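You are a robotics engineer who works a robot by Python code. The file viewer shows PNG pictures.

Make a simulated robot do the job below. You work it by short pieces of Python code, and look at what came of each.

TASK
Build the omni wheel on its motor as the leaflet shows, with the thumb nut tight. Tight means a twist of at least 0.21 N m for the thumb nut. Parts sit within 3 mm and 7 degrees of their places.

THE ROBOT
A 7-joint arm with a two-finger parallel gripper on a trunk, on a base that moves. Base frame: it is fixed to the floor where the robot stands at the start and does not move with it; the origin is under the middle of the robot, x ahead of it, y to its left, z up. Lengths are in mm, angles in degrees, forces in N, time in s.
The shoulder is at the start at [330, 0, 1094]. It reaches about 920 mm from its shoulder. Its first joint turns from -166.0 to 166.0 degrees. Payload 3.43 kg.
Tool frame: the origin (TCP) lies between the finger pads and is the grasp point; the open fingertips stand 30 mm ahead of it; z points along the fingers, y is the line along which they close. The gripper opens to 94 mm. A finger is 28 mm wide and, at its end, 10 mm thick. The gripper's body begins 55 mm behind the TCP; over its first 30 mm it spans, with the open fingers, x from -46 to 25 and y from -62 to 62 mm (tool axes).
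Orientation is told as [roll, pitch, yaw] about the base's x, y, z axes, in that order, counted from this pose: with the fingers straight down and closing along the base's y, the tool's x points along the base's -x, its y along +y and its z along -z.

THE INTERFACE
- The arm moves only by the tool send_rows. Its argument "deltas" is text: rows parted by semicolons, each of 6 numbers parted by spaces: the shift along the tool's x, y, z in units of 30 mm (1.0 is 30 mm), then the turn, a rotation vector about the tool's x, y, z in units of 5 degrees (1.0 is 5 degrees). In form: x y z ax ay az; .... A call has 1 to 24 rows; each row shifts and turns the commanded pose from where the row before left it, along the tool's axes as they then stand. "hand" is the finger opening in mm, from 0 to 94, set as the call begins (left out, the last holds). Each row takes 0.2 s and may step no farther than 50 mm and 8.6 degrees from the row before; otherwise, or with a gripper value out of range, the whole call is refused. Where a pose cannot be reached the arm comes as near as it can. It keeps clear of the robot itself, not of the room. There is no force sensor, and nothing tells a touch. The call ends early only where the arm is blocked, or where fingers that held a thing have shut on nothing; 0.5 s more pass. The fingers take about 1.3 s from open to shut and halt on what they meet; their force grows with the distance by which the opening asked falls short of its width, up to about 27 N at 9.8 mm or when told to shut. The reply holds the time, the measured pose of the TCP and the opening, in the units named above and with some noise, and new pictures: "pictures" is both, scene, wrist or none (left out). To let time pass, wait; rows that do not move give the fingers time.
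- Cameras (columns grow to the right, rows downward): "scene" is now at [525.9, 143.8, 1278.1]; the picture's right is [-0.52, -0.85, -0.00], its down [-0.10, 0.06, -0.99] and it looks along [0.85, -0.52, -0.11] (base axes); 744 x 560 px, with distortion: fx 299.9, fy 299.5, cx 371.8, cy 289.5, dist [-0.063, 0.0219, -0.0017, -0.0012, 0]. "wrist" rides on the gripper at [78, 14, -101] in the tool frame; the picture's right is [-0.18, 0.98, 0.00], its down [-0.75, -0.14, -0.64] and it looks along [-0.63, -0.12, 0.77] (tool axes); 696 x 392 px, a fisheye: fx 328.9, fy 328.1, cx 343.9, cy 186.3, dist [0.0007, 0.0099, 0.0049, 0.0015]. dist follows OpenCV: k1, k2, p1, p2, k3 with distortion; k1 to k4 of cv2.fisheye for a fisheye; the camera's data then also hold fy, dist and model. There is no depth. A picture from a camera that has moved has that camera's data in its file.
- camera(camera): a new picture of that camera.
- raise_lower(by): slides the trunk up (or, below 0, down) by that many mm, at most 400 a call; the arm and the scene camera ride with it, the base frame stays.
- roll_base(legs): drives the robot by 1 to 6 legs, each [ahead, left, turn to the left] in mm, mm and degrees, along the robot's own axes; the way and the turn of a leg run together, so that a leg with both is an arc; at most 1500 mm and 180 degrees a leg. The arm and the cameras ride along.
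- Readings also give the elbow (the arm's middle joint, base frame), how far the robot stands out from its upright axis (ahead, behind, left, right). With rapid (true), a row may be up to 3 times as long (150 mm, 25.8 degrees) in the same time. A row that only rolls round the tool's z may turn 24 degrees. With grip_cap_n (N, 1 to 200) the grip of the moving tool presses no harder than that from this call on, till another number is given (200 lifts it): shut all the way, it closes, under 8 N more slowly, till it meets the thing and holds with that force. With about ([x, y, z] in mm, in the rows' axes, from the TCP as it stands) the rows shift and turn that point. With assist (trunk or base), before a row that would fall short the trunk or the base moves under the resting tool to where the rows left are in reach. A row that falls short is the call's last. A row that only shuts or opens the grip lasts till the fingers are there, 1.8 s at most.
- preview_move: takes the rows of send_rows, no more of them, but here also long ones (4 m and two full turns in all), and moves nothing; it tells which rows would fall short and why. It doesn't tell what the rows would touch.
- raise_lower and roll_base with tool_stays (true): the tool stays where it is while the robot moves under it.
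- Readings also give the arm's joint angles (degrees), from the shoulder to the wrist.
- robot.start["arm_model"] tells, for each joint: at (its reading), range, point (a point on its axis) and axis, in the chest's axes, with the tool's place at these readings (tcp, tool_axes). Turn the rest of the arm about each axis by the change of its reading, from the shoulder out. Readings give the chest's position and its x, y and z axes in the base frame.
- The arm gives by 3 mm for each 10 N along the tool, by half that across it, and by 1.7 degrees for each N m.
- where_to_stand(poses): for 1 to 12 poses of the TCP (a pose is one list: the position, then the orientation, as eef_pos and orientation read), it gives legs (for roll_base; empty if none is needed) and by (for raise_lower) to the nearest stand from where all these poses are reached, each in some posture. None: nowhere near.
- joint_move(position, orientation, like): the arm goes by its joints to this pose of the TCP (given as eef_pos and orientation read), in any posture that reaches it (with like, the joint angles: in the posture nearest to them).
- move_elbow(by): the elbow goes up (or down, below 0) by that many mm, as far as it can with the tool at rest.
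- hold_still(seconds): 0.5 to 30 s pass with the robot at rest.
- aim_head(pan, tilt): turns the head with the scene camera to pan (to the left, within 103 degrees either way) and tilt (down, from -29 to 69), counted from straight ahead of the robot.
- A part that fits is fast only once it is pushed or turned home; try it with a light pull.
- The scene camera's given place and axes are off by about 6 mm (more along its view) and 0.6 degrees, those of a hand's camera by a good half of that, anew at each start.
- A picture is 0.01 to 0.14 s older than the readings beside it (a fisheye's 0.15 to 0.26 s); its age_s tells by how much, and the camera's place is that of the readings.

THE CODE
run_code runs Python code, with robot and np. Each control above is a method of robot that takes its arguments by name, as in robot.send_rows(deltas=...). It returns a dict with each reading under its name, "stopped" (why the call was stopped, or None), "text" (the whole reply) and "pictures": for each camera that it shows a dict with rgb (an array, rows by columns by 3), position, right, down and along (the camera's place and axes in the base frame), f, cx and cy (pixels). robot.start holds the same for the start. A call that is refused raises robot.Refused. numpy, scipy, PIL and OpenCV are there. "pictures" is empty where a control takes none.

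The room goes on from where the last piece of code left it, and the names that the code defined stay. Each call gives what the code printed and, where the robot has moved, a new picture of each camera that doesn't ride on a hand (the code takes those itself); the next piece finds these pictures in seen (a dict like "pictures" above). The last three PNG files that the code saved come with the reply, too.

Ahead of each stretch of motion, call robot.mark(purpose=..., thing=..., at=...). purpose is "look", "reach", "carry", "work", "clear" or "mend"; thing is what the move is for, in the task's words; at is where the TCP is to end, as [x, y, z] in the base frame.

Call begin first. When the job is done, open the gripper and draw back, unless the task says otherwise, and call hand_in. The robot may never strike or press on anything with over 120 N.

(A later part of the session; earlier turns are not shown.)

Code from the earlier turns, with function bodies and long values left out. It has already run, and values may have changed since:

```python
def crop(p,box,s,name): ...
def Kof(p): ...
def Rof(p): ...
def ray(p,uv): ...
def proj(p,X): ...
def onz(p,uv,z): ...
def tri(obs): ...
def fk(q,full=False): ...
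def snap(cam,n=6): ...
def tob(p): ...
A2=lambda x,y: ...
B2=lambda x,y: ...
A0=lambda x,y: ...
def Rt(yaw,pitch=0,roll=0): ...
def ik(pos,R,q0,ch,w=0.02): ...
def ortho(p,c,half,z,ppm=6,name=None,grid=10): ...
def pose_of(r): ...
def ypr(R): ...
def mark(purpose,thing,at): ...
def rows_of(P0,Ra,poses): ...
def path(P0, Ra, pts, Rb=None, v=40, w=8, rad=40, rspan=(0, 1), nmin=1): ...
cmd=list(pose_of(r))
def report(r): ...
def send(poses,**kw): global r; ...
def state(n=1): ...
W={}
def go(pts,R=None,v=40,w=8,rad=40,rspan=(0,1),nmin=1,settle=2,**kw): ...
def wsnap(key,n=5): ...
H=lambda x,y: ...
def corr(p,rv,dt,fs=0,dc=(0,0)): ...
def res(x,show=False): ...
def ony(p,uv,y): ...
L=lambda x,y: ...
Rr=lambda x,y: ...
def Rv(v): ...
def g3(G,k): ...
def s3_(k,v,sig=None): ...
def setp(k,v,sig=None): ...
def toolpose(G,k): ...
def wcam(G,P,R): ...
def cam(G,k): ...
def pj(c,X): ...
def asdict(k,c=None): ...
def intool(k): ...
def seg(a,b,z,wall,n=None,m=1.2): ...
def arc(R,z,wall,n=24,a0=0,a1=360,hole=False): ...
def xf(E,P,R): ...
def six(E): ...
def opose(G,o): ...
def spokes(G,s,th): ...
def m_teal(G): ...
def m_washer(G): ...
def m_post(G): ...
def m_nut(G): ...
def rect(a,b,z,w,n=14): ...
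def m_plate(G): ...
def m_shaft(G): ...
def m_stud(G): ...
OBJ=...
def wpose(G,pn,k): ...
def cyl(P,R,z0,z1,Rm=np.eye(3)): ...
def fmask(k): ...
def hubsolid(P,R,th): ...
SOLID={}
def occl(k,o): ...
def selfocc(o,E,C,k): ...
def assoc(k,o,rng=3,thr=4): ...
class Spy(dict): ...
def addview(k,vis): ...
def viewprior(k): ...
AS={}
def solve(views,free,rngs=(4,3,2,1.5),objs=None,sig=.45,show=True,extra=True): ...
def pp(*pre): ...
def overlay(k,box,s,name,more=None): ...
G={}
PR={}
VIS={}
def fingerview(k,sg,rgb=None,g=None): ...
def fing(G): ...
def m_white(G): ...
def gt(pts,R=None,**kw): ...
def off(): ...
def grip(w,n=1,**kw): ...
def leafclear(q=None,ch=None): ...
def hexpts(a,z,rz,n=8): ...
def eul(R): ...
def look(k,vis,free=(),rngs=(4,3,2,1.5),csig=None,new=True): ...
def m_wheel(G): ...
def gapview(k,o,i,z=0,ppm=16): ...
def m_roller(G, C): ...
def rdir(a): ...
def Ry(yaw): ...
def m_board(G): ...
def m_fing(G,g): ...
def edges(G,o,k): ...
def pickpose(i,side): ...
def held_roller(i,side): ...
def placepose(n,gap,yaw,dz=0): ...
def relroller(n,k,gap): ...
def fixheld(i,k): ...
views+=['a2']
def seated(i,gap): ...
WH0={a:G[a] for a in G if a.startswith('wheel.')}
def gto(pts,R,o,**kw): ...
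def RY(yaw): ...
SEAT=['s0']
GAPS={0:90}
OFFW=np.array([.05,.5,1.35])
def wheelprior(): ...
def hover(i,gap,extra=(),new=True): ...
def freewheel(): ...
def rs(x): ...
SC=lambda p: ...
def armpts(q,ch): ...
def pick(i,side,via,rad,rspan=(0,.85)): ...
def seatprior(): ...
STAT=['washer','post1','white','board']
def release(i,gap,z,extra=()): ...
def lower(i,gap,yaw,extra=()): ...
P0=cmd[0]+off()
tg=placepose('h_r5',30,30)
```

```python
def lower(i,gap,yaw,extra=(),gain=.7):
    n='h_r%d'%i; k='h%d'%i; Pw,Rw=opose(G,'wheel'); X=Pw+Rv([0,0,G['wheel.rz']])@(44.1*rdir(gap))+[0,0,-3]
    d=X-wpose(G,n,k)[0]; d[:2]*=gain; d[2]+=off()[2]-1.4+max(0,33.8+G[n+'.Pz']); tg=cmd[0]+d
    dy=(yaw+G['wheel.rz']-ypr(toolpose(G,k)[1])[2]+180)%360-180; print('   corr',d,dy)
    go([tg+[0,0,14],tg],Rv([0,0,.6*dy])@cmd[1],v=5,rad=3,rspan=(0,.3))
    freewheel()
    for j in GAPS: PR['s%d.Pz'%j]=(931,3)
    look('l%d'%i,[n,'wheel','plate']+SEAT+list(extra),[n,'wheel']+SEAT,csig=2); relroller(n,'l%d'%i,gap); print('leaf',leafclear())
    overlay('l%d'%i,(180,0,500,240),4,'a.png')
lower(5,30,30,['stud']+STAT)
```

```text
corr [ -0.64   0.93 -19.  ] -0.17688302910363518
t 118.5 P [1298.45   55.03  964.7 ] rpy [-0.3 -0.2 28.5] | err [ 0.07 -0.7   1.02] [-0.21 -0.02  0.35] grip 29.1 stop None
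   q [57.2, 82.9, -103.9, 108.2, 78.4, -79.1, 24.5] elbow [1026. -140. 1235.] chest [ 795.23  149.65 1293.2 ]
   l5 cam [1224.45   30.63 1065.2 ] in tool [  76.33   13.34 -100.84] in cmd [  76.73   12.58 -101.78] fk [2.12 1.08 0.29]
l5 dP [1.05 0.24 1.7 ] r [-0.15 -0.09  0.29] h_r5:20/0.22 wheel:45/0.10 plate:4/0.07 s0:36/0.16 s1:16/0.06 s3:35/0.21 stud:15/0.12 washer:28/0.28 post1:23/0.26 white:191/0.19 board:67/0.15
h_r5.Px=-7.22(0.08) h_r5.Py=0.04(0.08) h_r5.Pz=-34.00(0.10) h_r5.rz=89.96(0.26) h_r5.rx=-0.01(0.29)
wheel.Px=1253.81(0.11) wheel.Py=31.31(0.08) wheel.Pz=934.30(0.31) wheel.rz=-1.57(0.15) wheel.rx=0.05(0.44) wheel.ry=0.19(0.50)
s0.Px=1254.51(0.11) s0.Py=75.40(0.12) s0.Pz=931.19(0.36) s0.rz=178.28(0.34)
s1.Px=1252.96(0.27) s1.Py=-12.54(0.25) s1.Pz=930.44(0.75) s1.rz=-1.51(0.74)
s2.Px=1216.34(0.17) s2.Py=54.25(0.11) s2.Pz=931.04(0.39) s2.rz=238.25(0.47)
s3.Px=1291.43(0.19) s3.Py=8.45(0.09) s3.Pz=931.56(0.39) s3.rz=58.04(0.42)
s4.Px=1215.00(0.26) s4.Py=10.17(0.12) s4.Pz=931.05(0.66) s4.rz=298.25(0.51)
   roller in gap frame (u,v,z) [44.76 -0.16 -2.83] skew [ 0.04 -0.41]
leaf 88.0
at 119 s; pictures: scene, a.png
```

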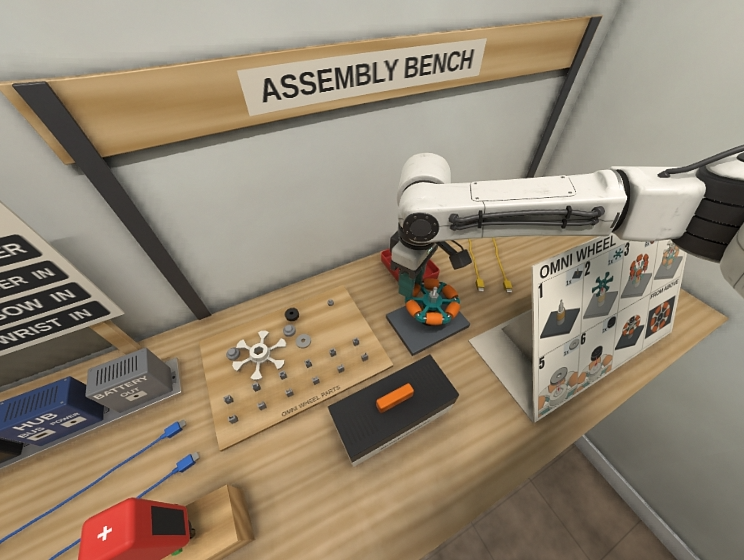

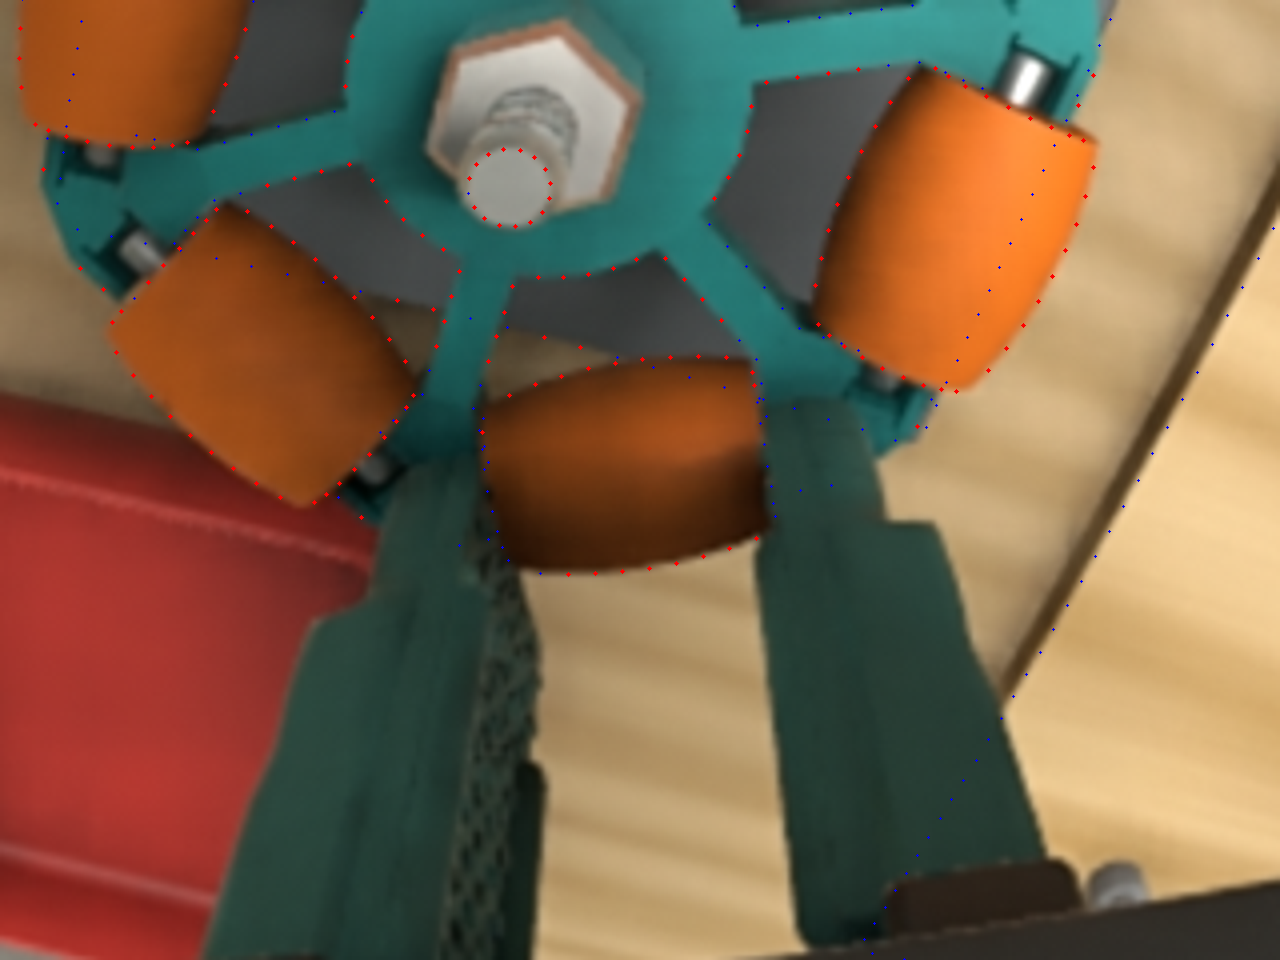

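```python
release(5,30,1000,['stud']+STAT)
for k,vis in (('h2',['plate','washer','post1','white','nut','board']),('u3',['plate','washer','post1','white','nut','board']),('h5',['plate','stud','washer','post1','white','board']),('p4',['r4','r5','white','board']),('p5',['white','board'])):
    k2=k+'s'; W[k2]=dict(W[k]); addview(k2,[v for v in vis if v!='plate']); s3_(k2+'.P',g3(G,k+'.P')); views.append(k2)
G.update({'wheel.Px':1253.54,'wheel.Py':31.48,'wheel.Pz':934.04,'wheel.rz':.51,'wheel.rx':0,'wheel.ry':0})
for a in list(PR):
    if a.startswith('wheel.P') or (a[0]=='r' and '.P' in a): del PR[a]
PR['wheel.rx']=(0,.2); PR['wheel.ry']=(0,.2)
G0=dict(G)
solve(views,lambda a:True,rngs=(2,1.5),show=views[-5:]); pp('c','F','white','Wh','washer','Wa','nut','board','motor','M','wheel','post1','o')
Pw_,Rw_=opose(G,'white'); nw=Rw_[:,2]
Rg=Rv([G['white.rx'],G['white.ry'],0])@RY(28)
tg=Pw_+nw*(30+2.5)
mark('reach','white upper hub',tg)
gto([tg+nw*115,tg+nw*22],Rg,np.array([.2,.6,1.7]),v=38,rad=[(250,85)],settle=3,hand=48,rspan=(.1,.85))
look('w1',['white','washer','post1','nut','board'],['white'])
overlay('w1',(0,0,696,392),2,'a.png')
```

```text
t 119.3 P [1298.45   55.25  964.2 ] rpy [-0.3 -0.2 28.5] | err [ 0.06 -0.48  0.52] [-0.21 -0.02  0.35] grip 34.0 stop None
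   q [57.1, 82.8, -103.9, 108.2, 78.4, -79.1, 24.5] elbow [1023. -137. 1238.] chest [ 795.23  149.65 1293.2 ]
t 120.4 P [1299.35   56.75  999.2 ] rpy [-0.3 -0.2 28.5] | err [0.96 1.02 0.9 ] [-0.21 -0.02  0.35] grip 34.0 stop None
   q [57.6, 85.8, -101.0, 110.0, 81.9, -81.1, 25.0] elbow [1022. -142. 1260.] chest [ 795.23  149.65 1293.7 ]
   u5 cam [1223.99   32.76 1100.  ] in tool [  77.32   14.35 -101.15] in cmd [  76.12   14.67 -101.96] fk [ 0.95 -0.02  0.15]
u5 dP [0.53 1.02 1.42] r [-0.16 -0.1   0.26] s0:35/0.24 s1:12/0.07 s3:36/0.24 s5:36/0.35 wheel:46/0.14 plate:9/0.15 stud:15/0.26 washer:28/0.21 post1:23/0.17 white:194/0.23 board:82/0.23
s0.Px=1254.39(0.11) s0.Py=75.43(0.12) s0.Pz=931.13(0.37) s0.rz=178.61(0.40)
s1.Px=1252.96(0.17) s1.Py=-12.49(0.21) s1.Pz=930.87(0.47) s1.rz=-1.33(0.79)
s2.Px=1216.27(0.17) s2.Py=54.14(0.11) s2.Pz=931.04(0.39) s2.rz=238.43(0.47)
s3.Px=1291.70(0.17) s3.Py=8.43(0.11) s3.Pz=931.15(0.37) s3.rz=58.16(0.47)
s4.Px=1215.06(0.26) s4.Py=10.06(0.12) s4.Pz=931.05(0.66) s4.rz=298.43(0.51)
s5.Px=1292.80(0.26) s5.Py=52.71(0.12) s5.Pz=930.89(0.61) s5.rz=118.02(0.51)
wheel.Px=1253.78(0.12) wheel.Py=31.33(0.10) wheel.Pz=934.40(0.41) wheel.rz=-1.39(0.18) wheel.rx=-0.02(0.44) wheel.ry=0.31(0.60)
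0   roller in gap frame (u,v,z) [44.1   0.44 -3.26] skew [ 0.   -0.31]
1   roller in gap frame (u,v,z) [43.82  0.26 -3.55] skew [-0.06  0.31]
3   roller in gap frame (u,v,z) [44.32  0.22 -3.05] skew [0.45 0.18]
5   roller in gap frame (u,v,z) [44.51  0.08 -3.29] skew [ 0.59 -0.13]
h2s dP [-0.01  0.32  1.08] r [ 0.02 -0.01  0.03] washer:27/0.19 post1:29/0.14 white:191/0.35 nut:16/0.08 board:89/0.25
u3s dP [-0.15 -0.79  1.27] r [ 0.09 -0.14  0.05] washer:28/0.31 post1:24/0.15 white:190/0.31 nut:16/0.19 board:63/0.20
h5s dP [ 0.53 -0.42  1.28] r [-0.13 -0.17  0.19] stud:16/0.33 washer:28/0.25 post1:23/0.19 white:192/0.19 board:75/0.15
p4s dP [0.09 0.44 1.39] r [0.1  0.14 0.14] r4:36/0.21 r5:36/0.24 white:197/0.26 board:48/0.29
p5s dP [-0.61  0.86  1.21] r [ 0.01 -0.16  0.13] white:110/0.24 board:47/0.34
c.Px=75.75(0.23) c.Py=15.09(0.10) c.Pz=-99.86(0.34) c.rx=0.14(0.05) c.ry=0.32(0.08) c.rz=0.14(0.04) c.f=0.03(0.08) c.a=0.03(0.05) c.cx=0.70(0.50) c.cy=-0.81(0.29) c.k=0.01(0.05)
F.w=13.80(0.10) F.d=0.77(0.09) F.z=30.00(0.05) F.x=0.24(0.24)
white.Px=1338.32(0.28) white.Py=379.70(0.30) white.Pz=868.23(0.42) white.rz=37.62(0.05) white.rx=4.58(0.05) white.ry=-1.81(0.05)
Wh.hg=15.46(0.03) Wh.sw=3.04(0.02) Wh.uo=49.80(0.07) Wh.ha=8.54(0.03) Wh.R=17.10(0.03) Wh.h=13.18(0.04)
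washer.Px=1330.01(0.24) washer.Py=290.68(0.25) washer.Pz=864.62(0.43)
Wa.R=15.64(0.04) Wa.r=4.24(0.05)
nut.Px=1401.20(0.32) nut.Py=291.26(0.35) nut.Pz=874.36(0.46)
board.Px=1315.35(0.25) board.Py=320.85(0.27) board.Pz=859.28(0.44) board.rz=0.49(0.05)
motor.Px=1253.37(0.22) motor.Py=31.36(0.21) motor.Pz=865.87(0.44) motor.rz=0.46(0.06)
M.a=54.72(0.09) M.b=74.58(0.09) M.Rc=14.84(0.06) M.hc=58.43(0.19) M.Rs=3.00(0.02) M.hs=104.96(0.20)
wheel.Px=1253.37(0.22) wheel.Py=31.55(0.21) wheel.Pz=933.88(0.42) wheel.rz=0.42(0.07) wheel.rx=0.01(0.13) wheel.ry=0.15(0.11)
post1.Px=1367.50(0.27) post1.Py=309.39(0.27) post1.Pz=873.19(0.42)
o.Px=0.07(0.25) o.Py=0.27(0.25) o.Pz=1.45(0.27)
t 123.5 P [1335.31  375.09  920.1 ] rpy [ 3.  -3.7 28.2] | err [-1.1   0.35 -0.73] [-0.11  0.22  0.31] grip 48.1 stop None
   q [17.6, 75.4, -100.6, 89.6, 74.6, -74.8, 46.4] elbow [1145.   75. 1196.] chest [ 794.11  149.4  1293.  ]
   w1 cam [1257.21  344.1  1016.7 ] in tool [  77.06   14.91 -101.14] in cmd [  77.58   15.44 -100.72] fk [-0.71  1.61  0.77]
w1 dP [-0.81  1.39  0.61] r [-0.11  0.14  0.34] white:169/0.26 washer:29/0.22 post1:30/0.49 nut:16/0.44 board:52/0.27
white.Px=1337.97(0.14) white.Py=379.44(0.08) white.Pz=868.45(0.18) white.rz=37.50(0.07) white.rx=4.40(0.16) white.ry=-1.86(0.16)
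at 124 s; pictures: scene, b.png, a.png
```

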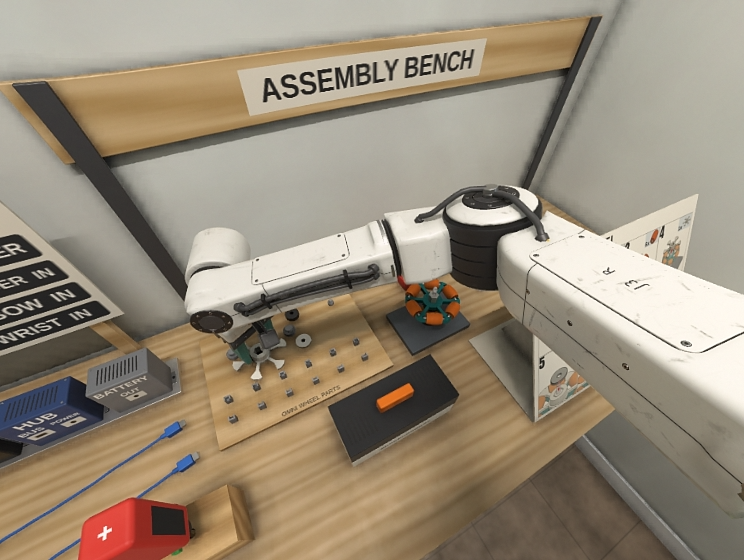

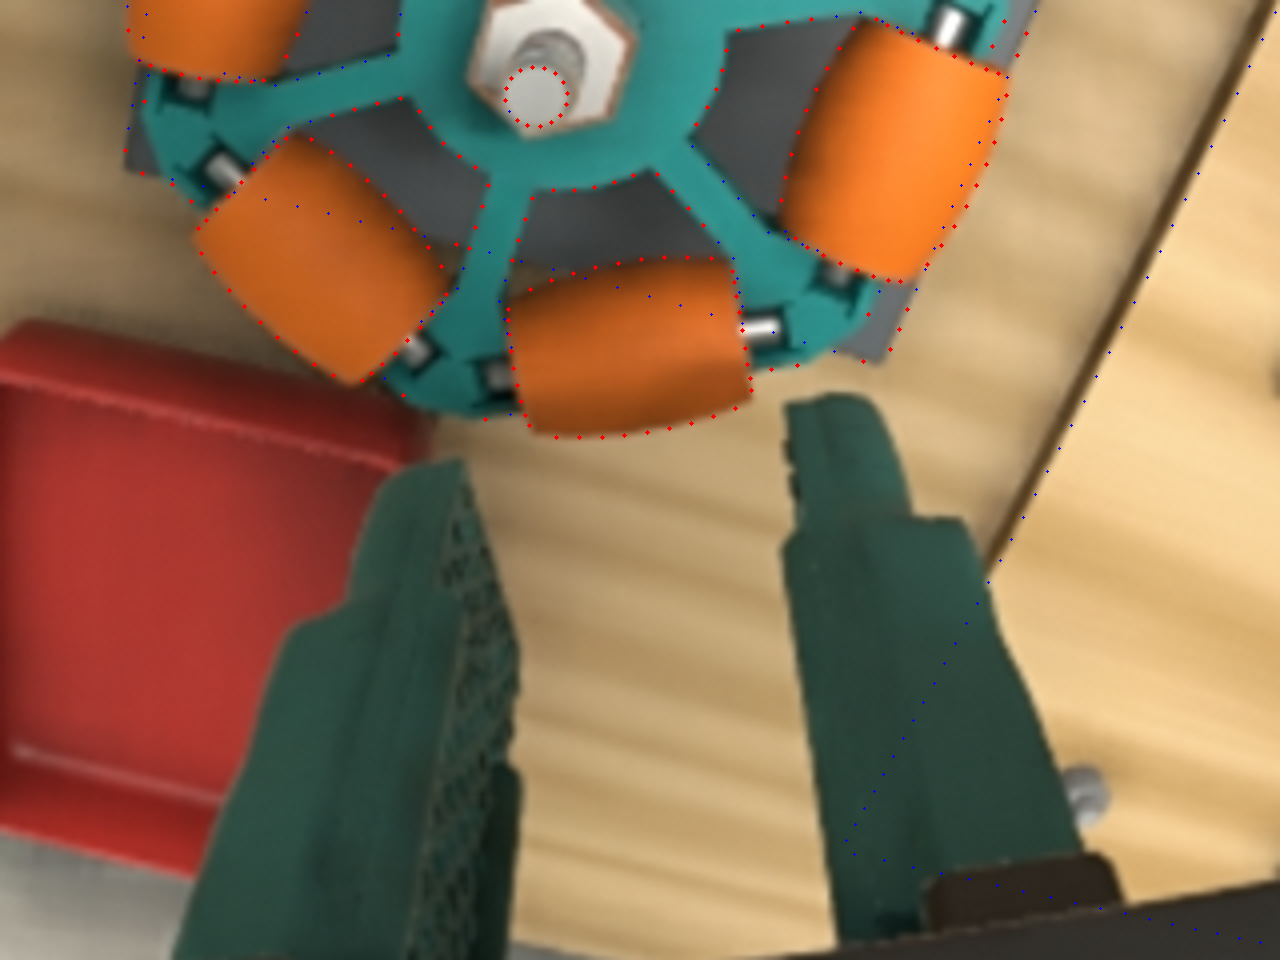

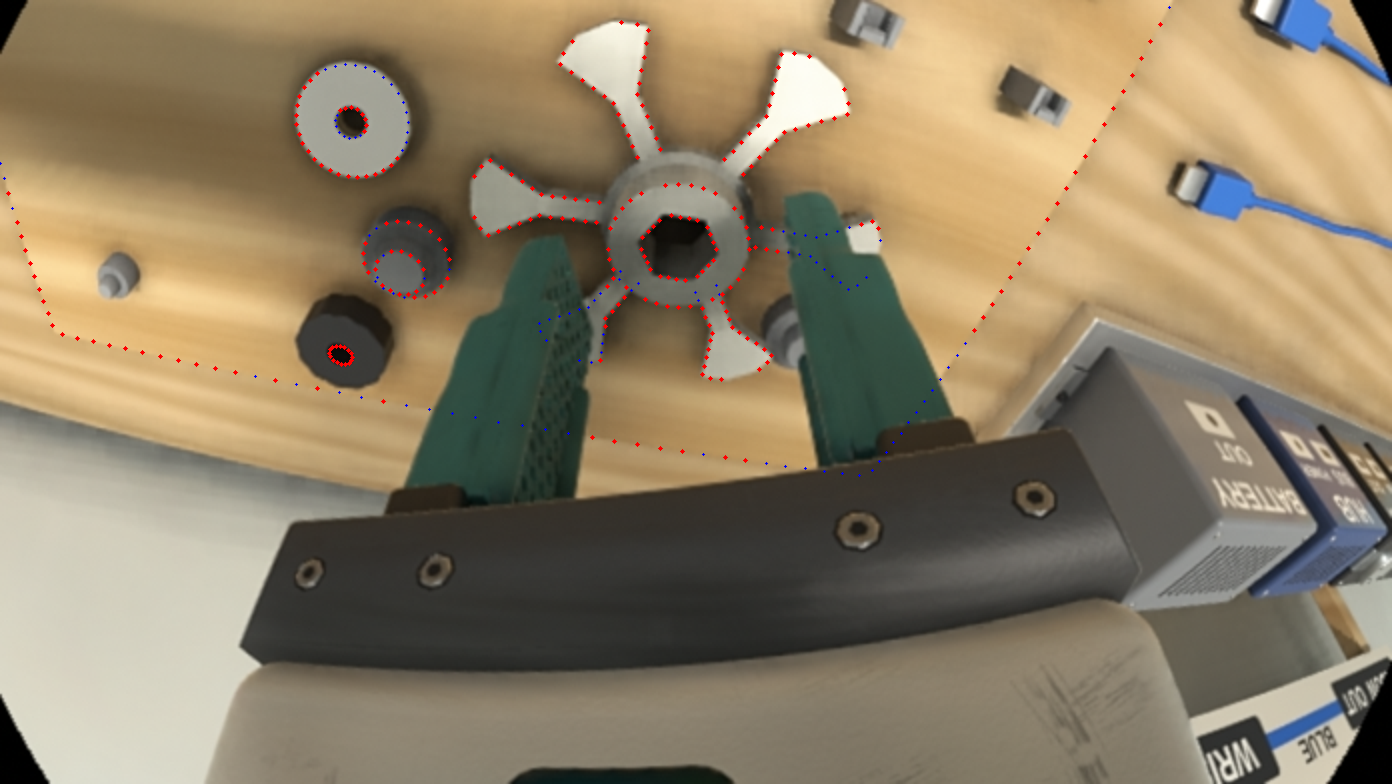

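```python
Pw_,Rw_=opose(G,'white'); nw=Rw_[:,2]; Rg=Rv([G['white.rx']+.1,G['white.ry'],0])@RY(28)
tg=Pw_+nw*(30+2.3)
gto(tg,Rg,.6*off()+.4*np.array([0,.7,1.3]),v=10,settle=0)
grip(0)
OBJ['hwhite']=(m_white,'h_white'); s3_('h_white.P',[0,0,-32.3]); G['h_white.rz']=9.3; setp('h_white.rx',0,2); setp('h_white.ry',0,2)
def wsolid(P,R): return hubsolid(P,R,4)+[cyl(P,17.2,0,13.2,R)]
SOLID['hwhite']=(lambda k:wsolid(*wpose(G,'h_white',k)),['stud'])
look('w2',['hwhite','washer','post1','nut','board'],['h_white'],rngs=(6,4,3,2,1.5))
print(wpose(G,'h_white','w2')[0]-Pw_)
overlay('w2',(0,0,696,392),2,'a.png')
crop((255*(W['w2']['rgb']/255.)**.7).astype(np.uint8),(100,20,240,240),5,'b.png')
```

```text
t 124.7 P [1336.47  376.73  899.7 ] rpy [ 3.  -3.7 28.2] | err [-0.94  0.89 -0.05] [-0.01  0.23  0.31] grip 48.1 stop None
   q [16.9, 73.6, -101.4, 87.2, 73.2, -73.4, 45.4] elbow [1143.   80. 1180.] chest [ 794.11  149.4  1293.  ]
t 125.9 P [1337.02  376.12  899.9 ] rpy [ 3.  -3.7 28.2] | err [-0.39  0.27  0.15] [-0.01  0.23  0.31] grip 29.3 stop None
   q [16.8, 73.5, -101.4, 87.2, 73.2, -73.5, 45.4] elbow [1145.   82. 1183.] chest [ 794.11  149.4  1293.  ]
   w2 cam [1258.07  345.69  995.9 ] in tool [  77.59   15.78 -100.53] in cmd [  77.45   15.79 -101.  ] fk [-1.16  1.33 -0.04]
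w2 dP [-0.75  1.07  1.35] r [-0.03  0.22  0.29] hwhite:59/0.82 washer:31/0.33 post1:31/0.41 nut:16/0.43 board:45/0.26
h_white.Px=-0.38(0.20) h_white.Py=0.48(0.08) h_white.Pz=-31.76(0.30) h_white.rz=9.47(0.16) h_white.rx=-0.46(0.36) h_white.ry=2.36(0.33)
[-0.87  0.2   1.01]
at 126 s; pictures: scene, a.png, b.png
```

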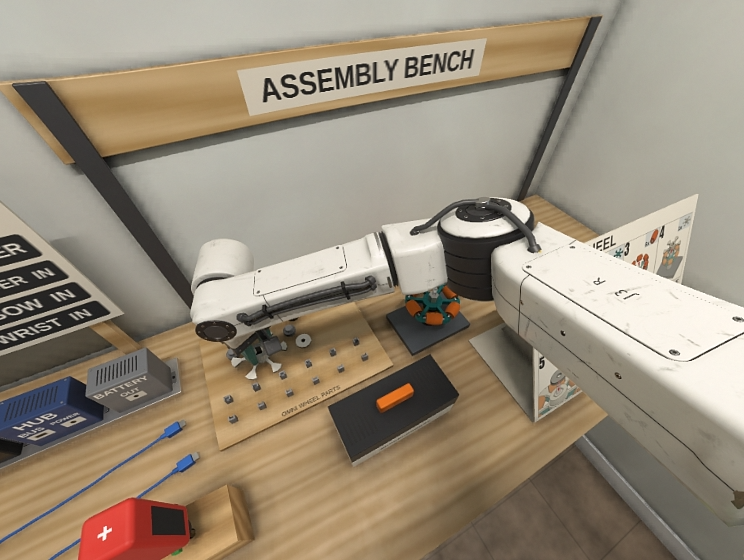

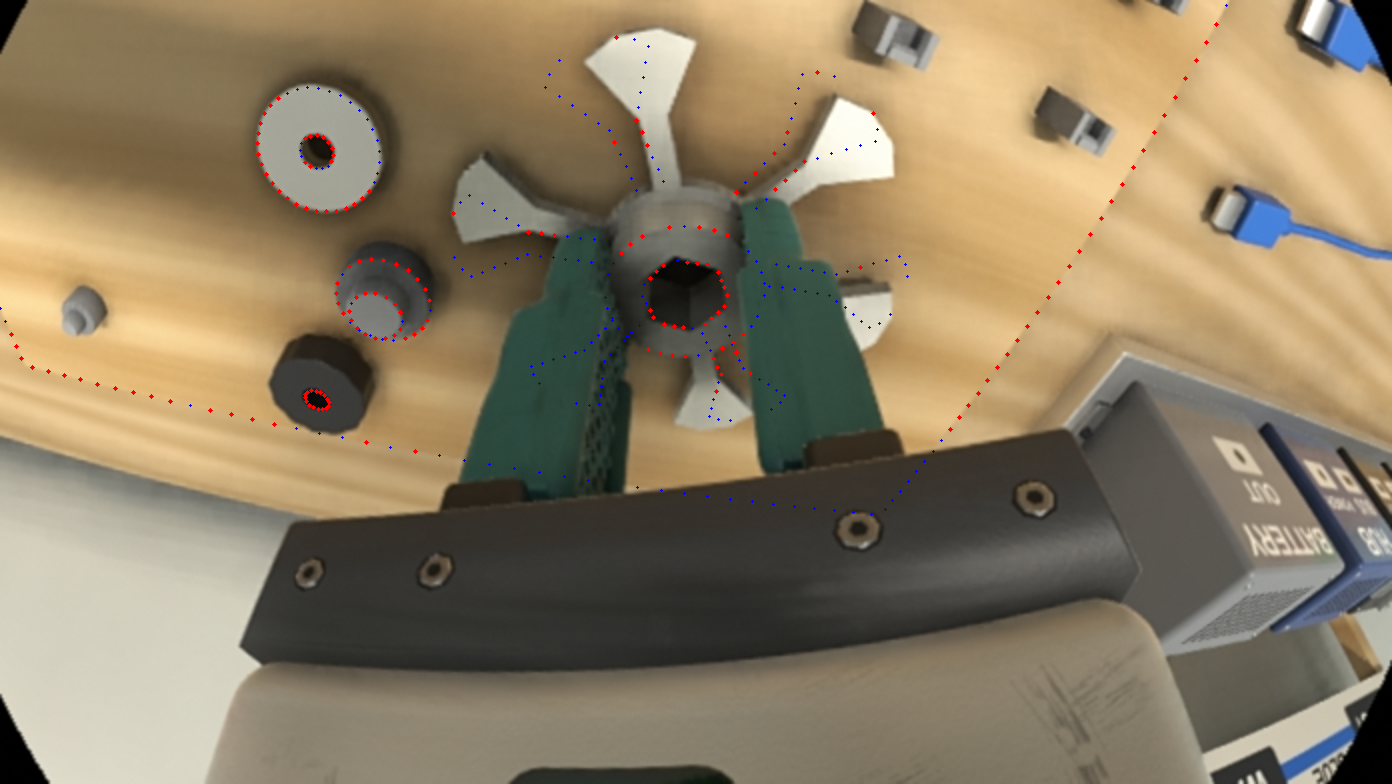

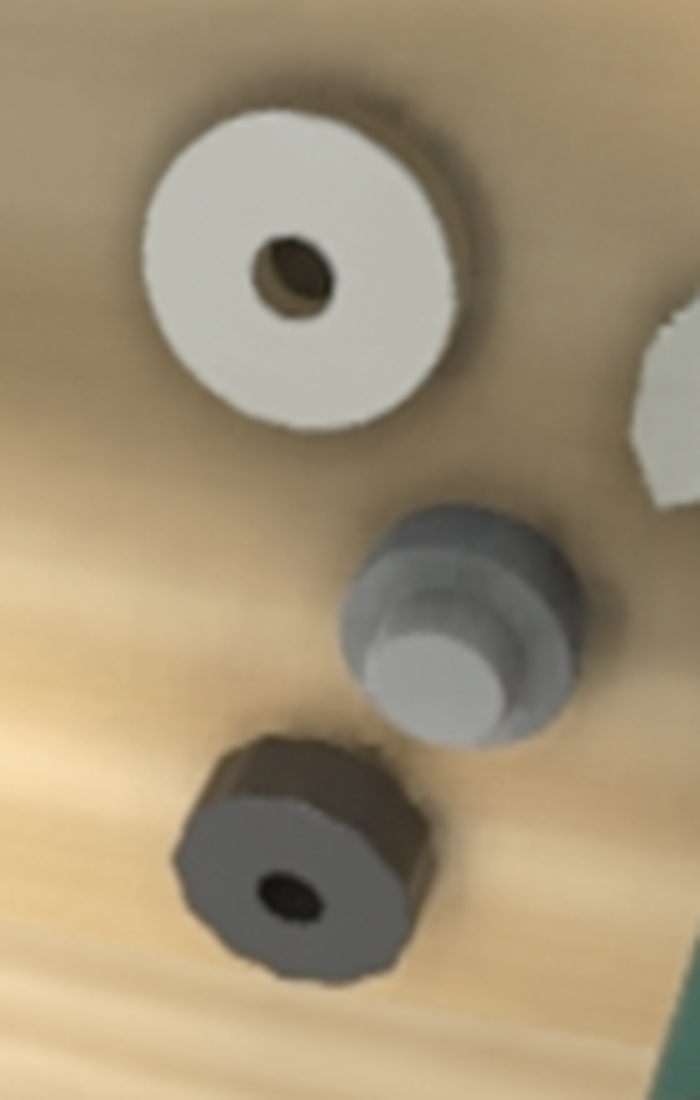

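```python
s3_('h_white.P',[0,0,-32.3]); G['h_white.rz']=0; setp('h_white.rx',0,2); setp('h_white.ry',0,2)
look('w2',['hwhite','washer','post1','nut','board'],['h_white'],rngs=(6,4,3,2,1.5),new=False)
print(wpose(G,'h_white','w2')[0]-Pw_)
overlay('w2',(200,0,480,240),4,'a.png')
```

```text
w2 dP [-0.75  1.07  1.35] r [-0.03  0.22  0.29] hwhite:124/0.29 washer:31/0.33 post1:31/0.41 nut:16/0.43 board:45/0.26
h_white.Px=0.53(0.09) h_white.Py=0.16(0.04) h_white.Pz=-32.49(0.15) h_white.rz=-1.22(0.06) h_white.rx=-0.34(0.16) h_white.ry=0.61(0.14)
[0.1  0.4  0.32]
at 126 s; pictures: a.png
```

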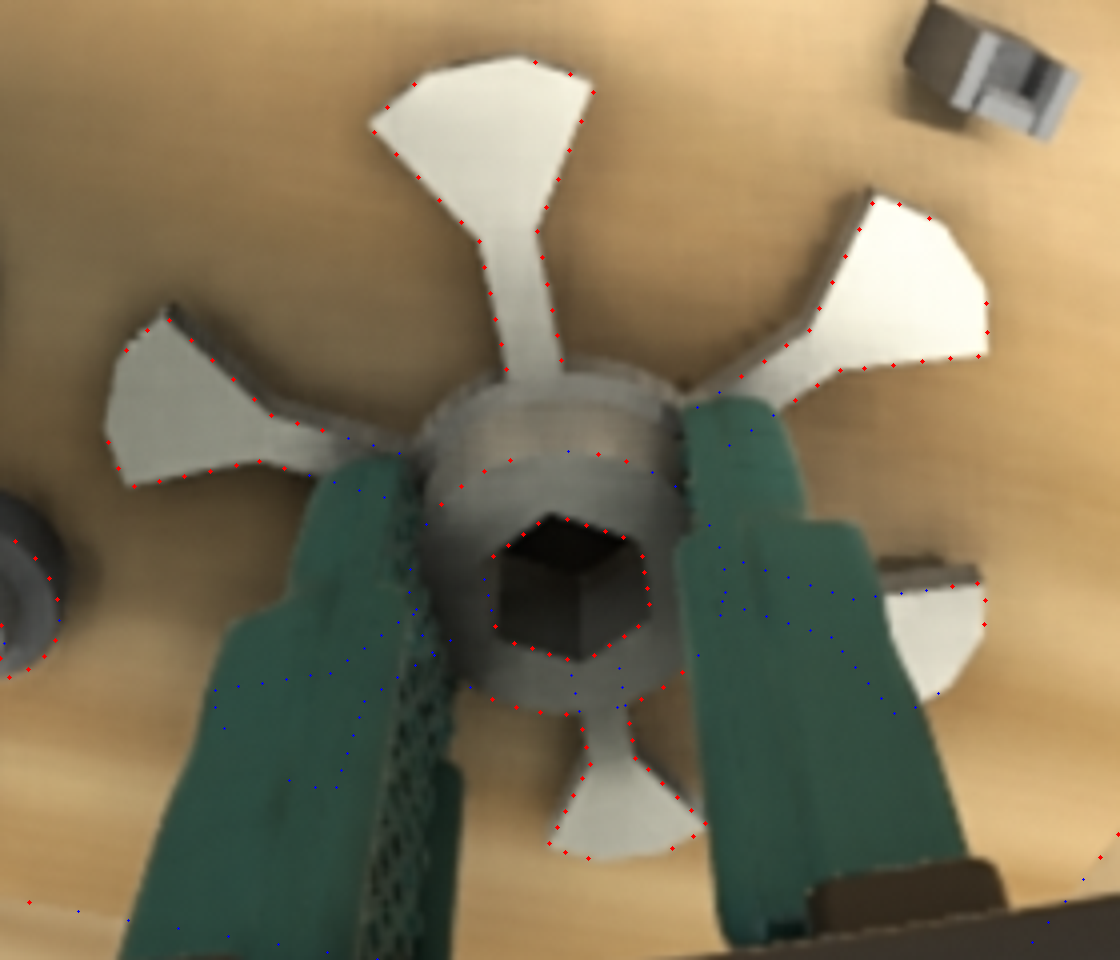

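```python
Pm=g3(G,'motor.P'); ztop=Pm[2]+G['M.hs']; hp=g3(G,'h_white.P')
WH0.update({'wheel.Px':1253.6,'wheel.Py':31.35,'wheel.Pz':933.9,'wheel.rz':-1.5}); wheelprior(); seatprior()
P0=cmd[0]+off(); tg=np.array([Pm[0]-hp[0],Pm[1]-hp[1],ztop+10+4.2-hp[2]])
mark('carry','white upper hub',(tg[0],tg[1],933.9+4.2-hp[2]))
gto([P0+nw*135+OFFW-off(),(tg[0],tg[1],1040),tg],Rv([.2,-.5,0])@Rt(.3),OFFW,v=36,rad=[(110,130),(50,18)],rspan=(.1,.85),settle=3)
def wheelvis(): return SEAT+['plate','washer','post1','nut','board']
for s_ in SEAT: SOLID[s_]=(SOLID[s_][0],SOLID[s_][1]+['hwhite'])
SOLID['stud']=(SOLID['stud'][0],SOLID['stud'][1]+['hwhite']); SOLID['wheel']=(SOLID['wheel'][0],SOLID['wheel'][1]+['hwhite'])
look('w3',['hwhite','wheel']+wheelvis(),['h_white','wheel']+SEAT)
def relm(pn,k): P,R=wpose(G,pn,k); print('   rel motor',P-g3(G,'motor.P'),'z',P[2].round(2),eul(R),'leaf',leafclear())
relm('h_white','w3')
overlay('w3',(0,0,696,392),2,'a.png')
```

```text
t 129.6 P [1253.55   31.49 1016.9 ] rpy [ 0.1 -0.6  0.4] | err [0.75 0.79 0.73] [-0.1 -0.1  0.1] grip 29.3 stop None
   q [66.3, 84.6, -98.6, 119.4, 80.7, -84.8, 53.4] elbow [ 974. -175. 1254.] chest [ 795.31  149.7  1295.4 ]
   w3 cam [1174.04   44.49 1115.8 ] in tool [ 78.37  13.72 -99.7 ] in cmd [  77.81   14.54 -100.27] fk [0.87 0.44 0.34]
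w3 dP [0.38 0.19 0.1 ] r [-0.13 -0.05  0.08] hwhite:125/0.39 wheel:31/0.13 s0:18/0.20 s1:21/0.26 s2:22/0.21 s4:26/0.14 plate:21/0.20 washer:27/0.16 post1:26/0.08 nut:16/0.10 board:44/0.29
h_white.Px=0.54(0.10) h_white.Py=0.12(0.04) h_white.Pz=-32.55(0.16) h_white.rz=-1.16(0.07) h_white.rx=-0.12(0.16) h_white.ry=0.56(0.14)
wheel.Px=1253.63(0.16) wheel.Py=31.37(0.12) wheel.Pz=933.90(0.10) wheel.rz=-1.54(0.17) wheel.rx=0.02(0.28) wheel.ry=0.02(0.29)
s0.Px=1254.46(0.25) s0.Py=75.57(0.15) s0.Pz=930.72(0.42) s0.rz=178.29(0.64)
s1.Px=1252.56(0.24) s1.Py=-12.52(0.18) s1.Pz=930.66(0.43) s1.rz=-0.98(0.53)
s2.Px=1215.86(0.20) s2.Py=54.45(0.13) s2.Pz=930.89(0.44) s2.rz=238.54(0.62)
s3.Px=1291.19(0.17) s3.Py=8.31(0.11) s3.Pz=930.70(0.37) s3.rz=58.50(0.47)
s4.Px=1215.17(0.20) s4.Py=10.48(0.15) s4.Pz=930.94(0.41) s4.rz=298.10(0.49)
s5.Px=1292.35(0.26) s5.Py=52.39(0.12) s5.Pz=930.69(0.61) s5.rz=118.50(0.51)
   rel motor [  0.65  -0.3  117.85] z 983.73 [-0.06  0.01 -0.79] leaf 116.0
at 130 s; pictures: scene, a.png
```

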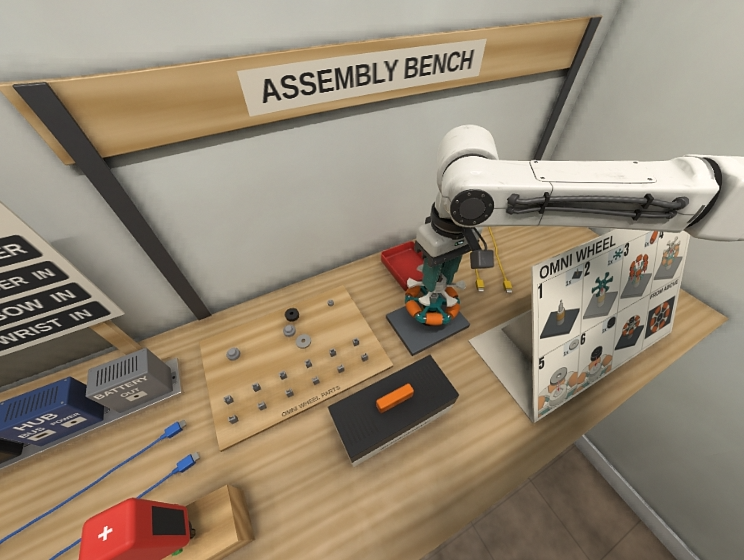

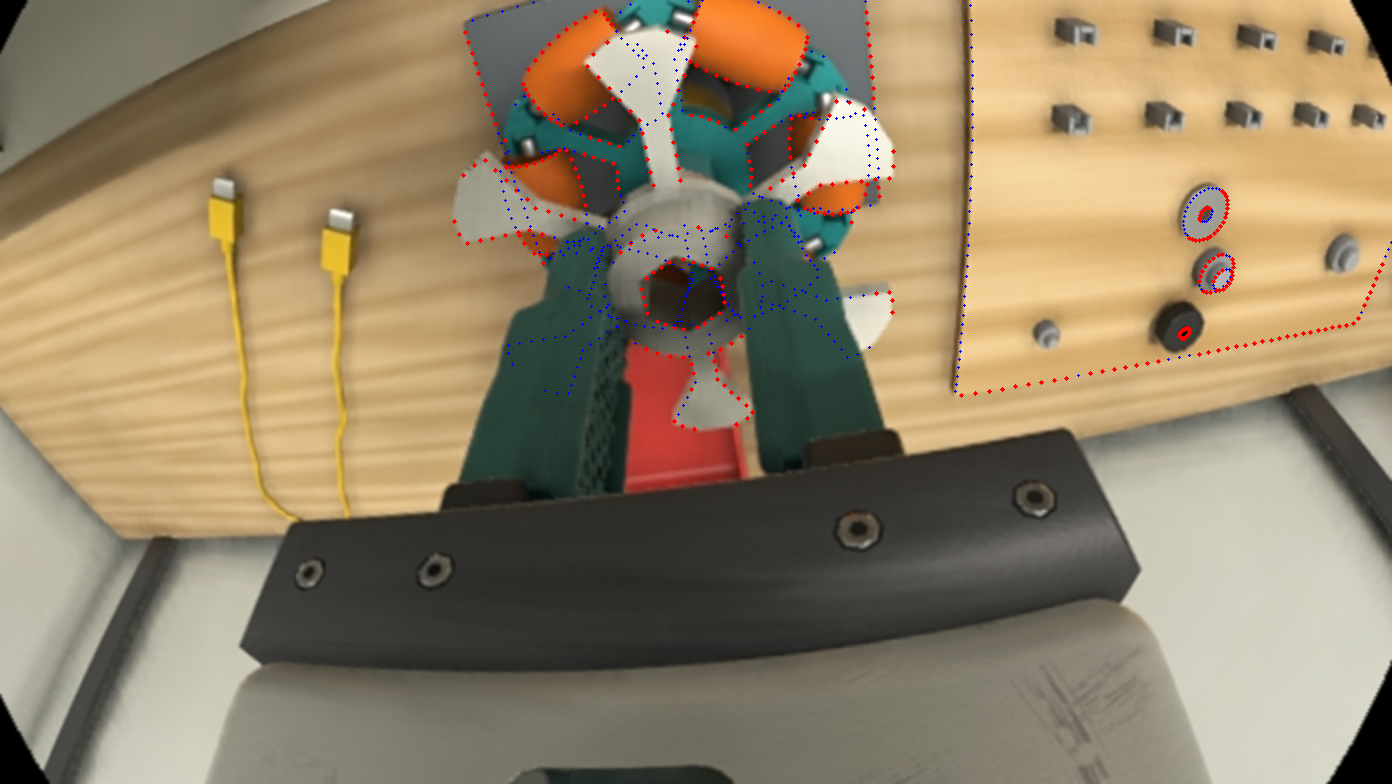

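```python
def m_hex(G):
    a=G['X.a']; e=a*.57735; return six(seg((a,-e),(a,e),0,0,5,1.2))
OBJ['hex']=(m_hex,'hex')
for k in ('l4','h4','l5','u5','a3'):
    s3_('hex.P',[Pm[0],Pm[1],950.5],.3); G['hex.rz']=0; setp('X.a',7.3,.3); VIS[k].append('hex')
    solve([k],lambda a:a.startswith('hex.') or a=='X.a',rngs=(2,1.5,1.2),objs=['hex'],show=False,extra=False); print(k,len(AS[k,'hex'][0]),end=' '); pp('hex','X')
overlay('l4',(280,15,355,70),12,'b.png')
def nudge(pn,k,X,yaw=None,gain=.75,oz=1.0):
    P,R=wpose(G,pn,k); d=np.array(X)-P; d[:2]*=gain; d[2]+=off()[2]-oz; e=eul(R)
    dr=np.array([-e[0]*.5,-e[1]*.5,0 if yaw is None else .8*(yaw-e[2])]); Q=Rv(dr); Pt=toolpose(G,k)[0]
    d-=Q@(P-Pt)-(P-Pt); print('   nudge',d,dr); return cmd[0]+d,Q@cmd[1]
t_,R_=nudge('h_white','w3',[Pm[0],Pm[1],950.5+3.5+4.2],-1.1)
go(t_,R_,v=12,settle=3)
look('w4',['hwhite','wheel','stud']+wheelvis(),['h_white'])
relm('h_white','w4')
overlay('w4',(200,0,480,240),4,'a.png')
```

```text
Traceback (most recent call last):
  File "code53", line 7, in <module>
    solve([k],lambda a:a.startswith('hex.') or a=='X.a',rngs=(2,1.5,1.2),objs=['hex'],show=False,extra=False); print(k,len(AS[k,'hex'][0]),end=' '); pp('hex','X')
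    ~~~~~^^^^^^^^^^^^^^^^^^^^^^^^^^^^^^^^^^^^^^^^^^^^^^^^^^^^^^^^^^^^^^^^^^^^^^^^^^^^^^^^^^^^^^^^^^^^^^^^^^^^
ValueError: need at least one array to concatenate
at 130 s; pictures: none, as the robot has not moved
```

```python
for s_ in SOLID: SOLID[s_]=(SOLID[s_][0],SOLID[s_][1]+['hex'])
for k in ('l4','h4','l5','u5','a3'):
    s3_('hex.P',[Pm[0],Pm[1],950.5],.3); G['hex.rz']=0; setp('X.a',7.3,.3)
    if 'hex' not in VIS[k]: VIS[k].append('hex')
    solve([k],lambda a:a.startswith('hex.') or a=='X.a',rngs=(2,1.5,1.2),objs=['hex'],show=False,extra=False); print(k,len(AS[k,'hex'][0]),end=' '); pp('hex','X')
overlay('l4',(280,15,355,70),12,'b.png')
def nudge(pn,k,X,yaw=None,gain=.75,oz=1.0):
    P,R=wpose(G,pn,k); d=np.array(X)-P; d[:2]*=gain; d[2]+=off()[2]-oz; e=eul(R)
    dr=np.array([-e[0]*.5,-e[1]*.5,0 if yaw is None else .8*(yaw-e[2])]); Q=Rv(dr); Pt=toolpose(G,k)[0]
    d-=Q@(P-Pt)-(P-Pt); print('   nudge',d,dr); return cmd[0]+d,Q@cmd[1]
```

```text
l4 26 hex.Px=1253.24(0.09) hex.Py=31.21(0.05) hex.Pz=950.55(0.29) hex.rz=0.47(0.94)
X.a=7.53(0.04)
h4 28 hex.Px=1253.18(0.09) hex.Py=31.26(0.06) hex.Pz=950.56(0.29) hex.rz=-0.45(1.14)
X.a=7.56(0.05)
l5 21 hex.Px=1253.76(0.10) hex.Py=31.33(0.05) hex.Pz=950.61(0.29) hex.rz=0.60(0.94)
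X.a=7.40(0.05)
u5 19 hex.Px=1253.60(0.12) hex.Py=31.36(0.08) hex.Pz=950.55(0.29) hex.rz=-0.81(1.60)
X.a=7.41(0.07)
a3 24 hex.Px=1253.64(0.06) hex.Py=31.45(0.09) hex.Pz=950.56(0.29) hex.rz=1.28(1.02)
X.a=7.31(0.04)
at 130 s; pictures: b.png
```

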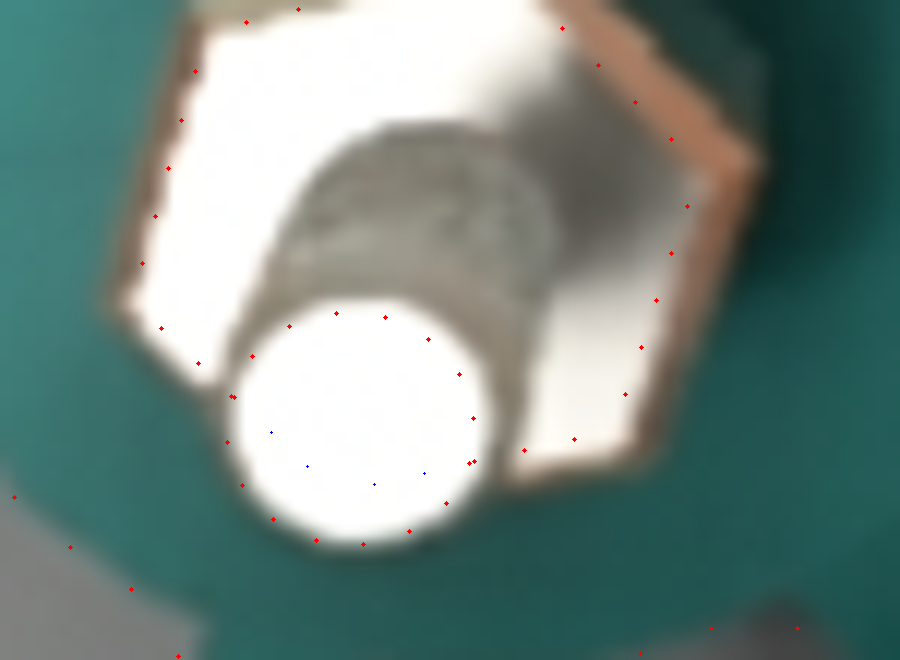

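```python
t_,R_=nudge('h_white','w3',[Pm[0],Pm[1],950.5+3.5+4.2],-1.0)
go(t_,R_,v=12,settle=3)
look('w4',['hwhite','wheel','stud']+wheelvis(),['h_white'])
relm('h_white','w4')
overlay('w4',(200,0,480,240),4,'a.png')
```

```text
nudge [ -0.49   0.21 -26.42] [ 0.03 -0.   -0.17]
t 131.1 P [1253.81   31.85  989.6 ] rpy [ 0.1 -0.6  0.4] | err [ 1.5   0.94 -0.14] [-0.13 -0.09  0.27] grip 29.3 stop None
   q [66.2, 83.0, -101.7, 118.4, 77.7, -82.7, 53.3] elbow [ 976. -172. 1240.] chest [ 795.31  149.7  1295.5 ]
   w4 cam [1173.7    45.55 1090.6 ] in tool [  78.95   14.43 -101.81] in cmd [  77.68   15.21 -101.49] fk [ 0.49 -0.87  2.15]
w4 dP [0.49 0.05 0.46] r [-0.16 -0.05  0.24] hwhite:129/0.34 wheel:25/0.19 stud:14/0.38 s0:14/0.26 s1:10/0.48 s2:29/0.33 s3:6/0.59 s4:26/0.29 s5:4/0.42 plate:19/0.21 washer:27/0.22 post1:27/0.12 nut:16/0.12 board:35/0.32
h_white.Px=0.48(0.10) h_white.Py=0.08(0.04) h_white.Pz=-32.42(0.16) h_white.rz=-1.19(0.07) h_white.rx=-0.11(0.16) h_white.ry=0.61(0.14)
   rel motor [ 0.21 -0.27 91.92] z 957.79 [-0.04  0.06 -0.82] leaf 94.0
at 131 s; pictures: scene, a.png
```

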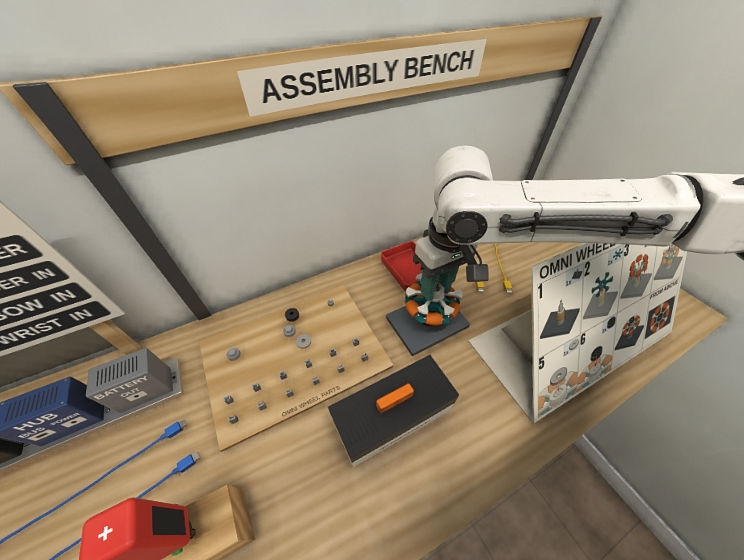

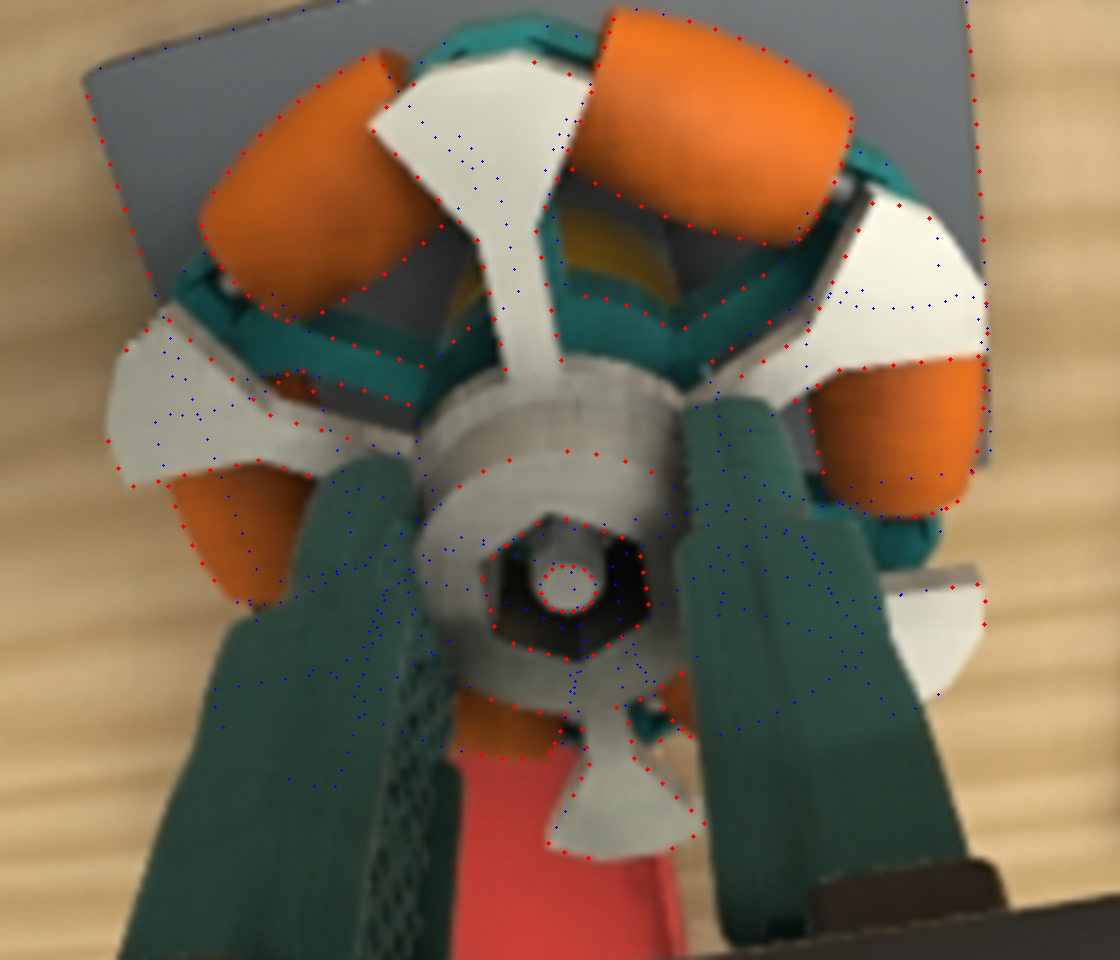

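```python
t_,R_=nudge('h_white','w4',[Pm[0],Pm[1],946.5],-1.2,oz=.6)
go(t_,R_,v=5,settle=3)
look('w5',['hwhite','wheel','stud']+wheelvis(),['h_white','wheel']+SEAT,csig=3)
relm('h_white','w5')
overlay('w5',(200,0,480,240),4,'a.png')
```

```text
nudge [ -0.17   0.2  -11.43] [ 0.02 -0.03 -0.3 ]
t 132.6 P [1253.5    31.58  978.5 ] rpy [-0.  -0.4 -0.1] | err [1.37 0.47 0.18] [-0.25  0.14  0.07] grip 29.3 stop None
   q [65.9, 82.0, -102.7, 117.7, 76.6, -82.4, 53.6] elbow [ 977. -172. 1235.] chest [ 795.23  149.65 1295.5 ]
   w5 cam [1174.86   45.49 1080.  ] in tool [  77.95   13.77 -102.05] in cmd [  76.35   14.58 -102.34] fk [0.67 0.22 2.24]
w5 dP [0.78 0.3  1.16] r [-0.23  0.2   0.06] hwhite:129/0.35 wheel:9/0.17 stud:15/0.18 s0:14/0.33 s1:6/0.12 s2:31/0.27 s3:8/0.45 s4:27/0.14 s5:6/0.15 plate:19/0.21 washer:27/0.21 post1:27/0.11 nut:16/0.04 board:26/0.47
h_white.Px=0.33(0.10) h_white.Py=0.12(0.04) h_white.Pz=-32.20(0.17) h_white.rz=-1.14(0.06) h_white.rx=-0.21(0.16) h_white.ry=0.72(0.14)
wheel.Px=1253.85(0.13) wheel.Py=31.46(0.18) wheel.Pz=933.91(0.10) wheel.rz=-1.90(0.40) wheel.rx=-0.00(0.30) wheel.ry=0.02(0.30)
s0.Px=1254.51(0.29) s0.Py=75.58(0.14) s0.Pz=930.58(0.39) s0.rz=178.22(0.78)
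s1.Px=1252.44(0.47) s1.Py=-12.36(0.24) s1.Pz=930.63(0.45) s1.rz=-1.49(0.87)
s2.Px=1216.00(0.15) s2.Py=54.45(0.10) s2.Pz=930.65(0.34) s2.rz=238.65(0.41)
s3.Px=1291.22(0.36) s3.Py=8.51(0.20) s3.Pz=930.68(0.39) s3.rz=58.58(0.94)
s4.Px=1215.23(0.16) s4.Py=10.28(0.15) s4.Pz=930.64(0.37) s4.rz=298.38(0.42)
s5.Px=1292.25(0.41) s5.Py=52.54(0.23) s5.Pz=930.59(0.43) s5.rz=118.54(0.99)
   rel motor [ 0.06  0.18 81.4 ] z 947.28 [-0.21  0.38 -1.26] leaf 85.0
at 133 s; pictures: scene, a.png
```

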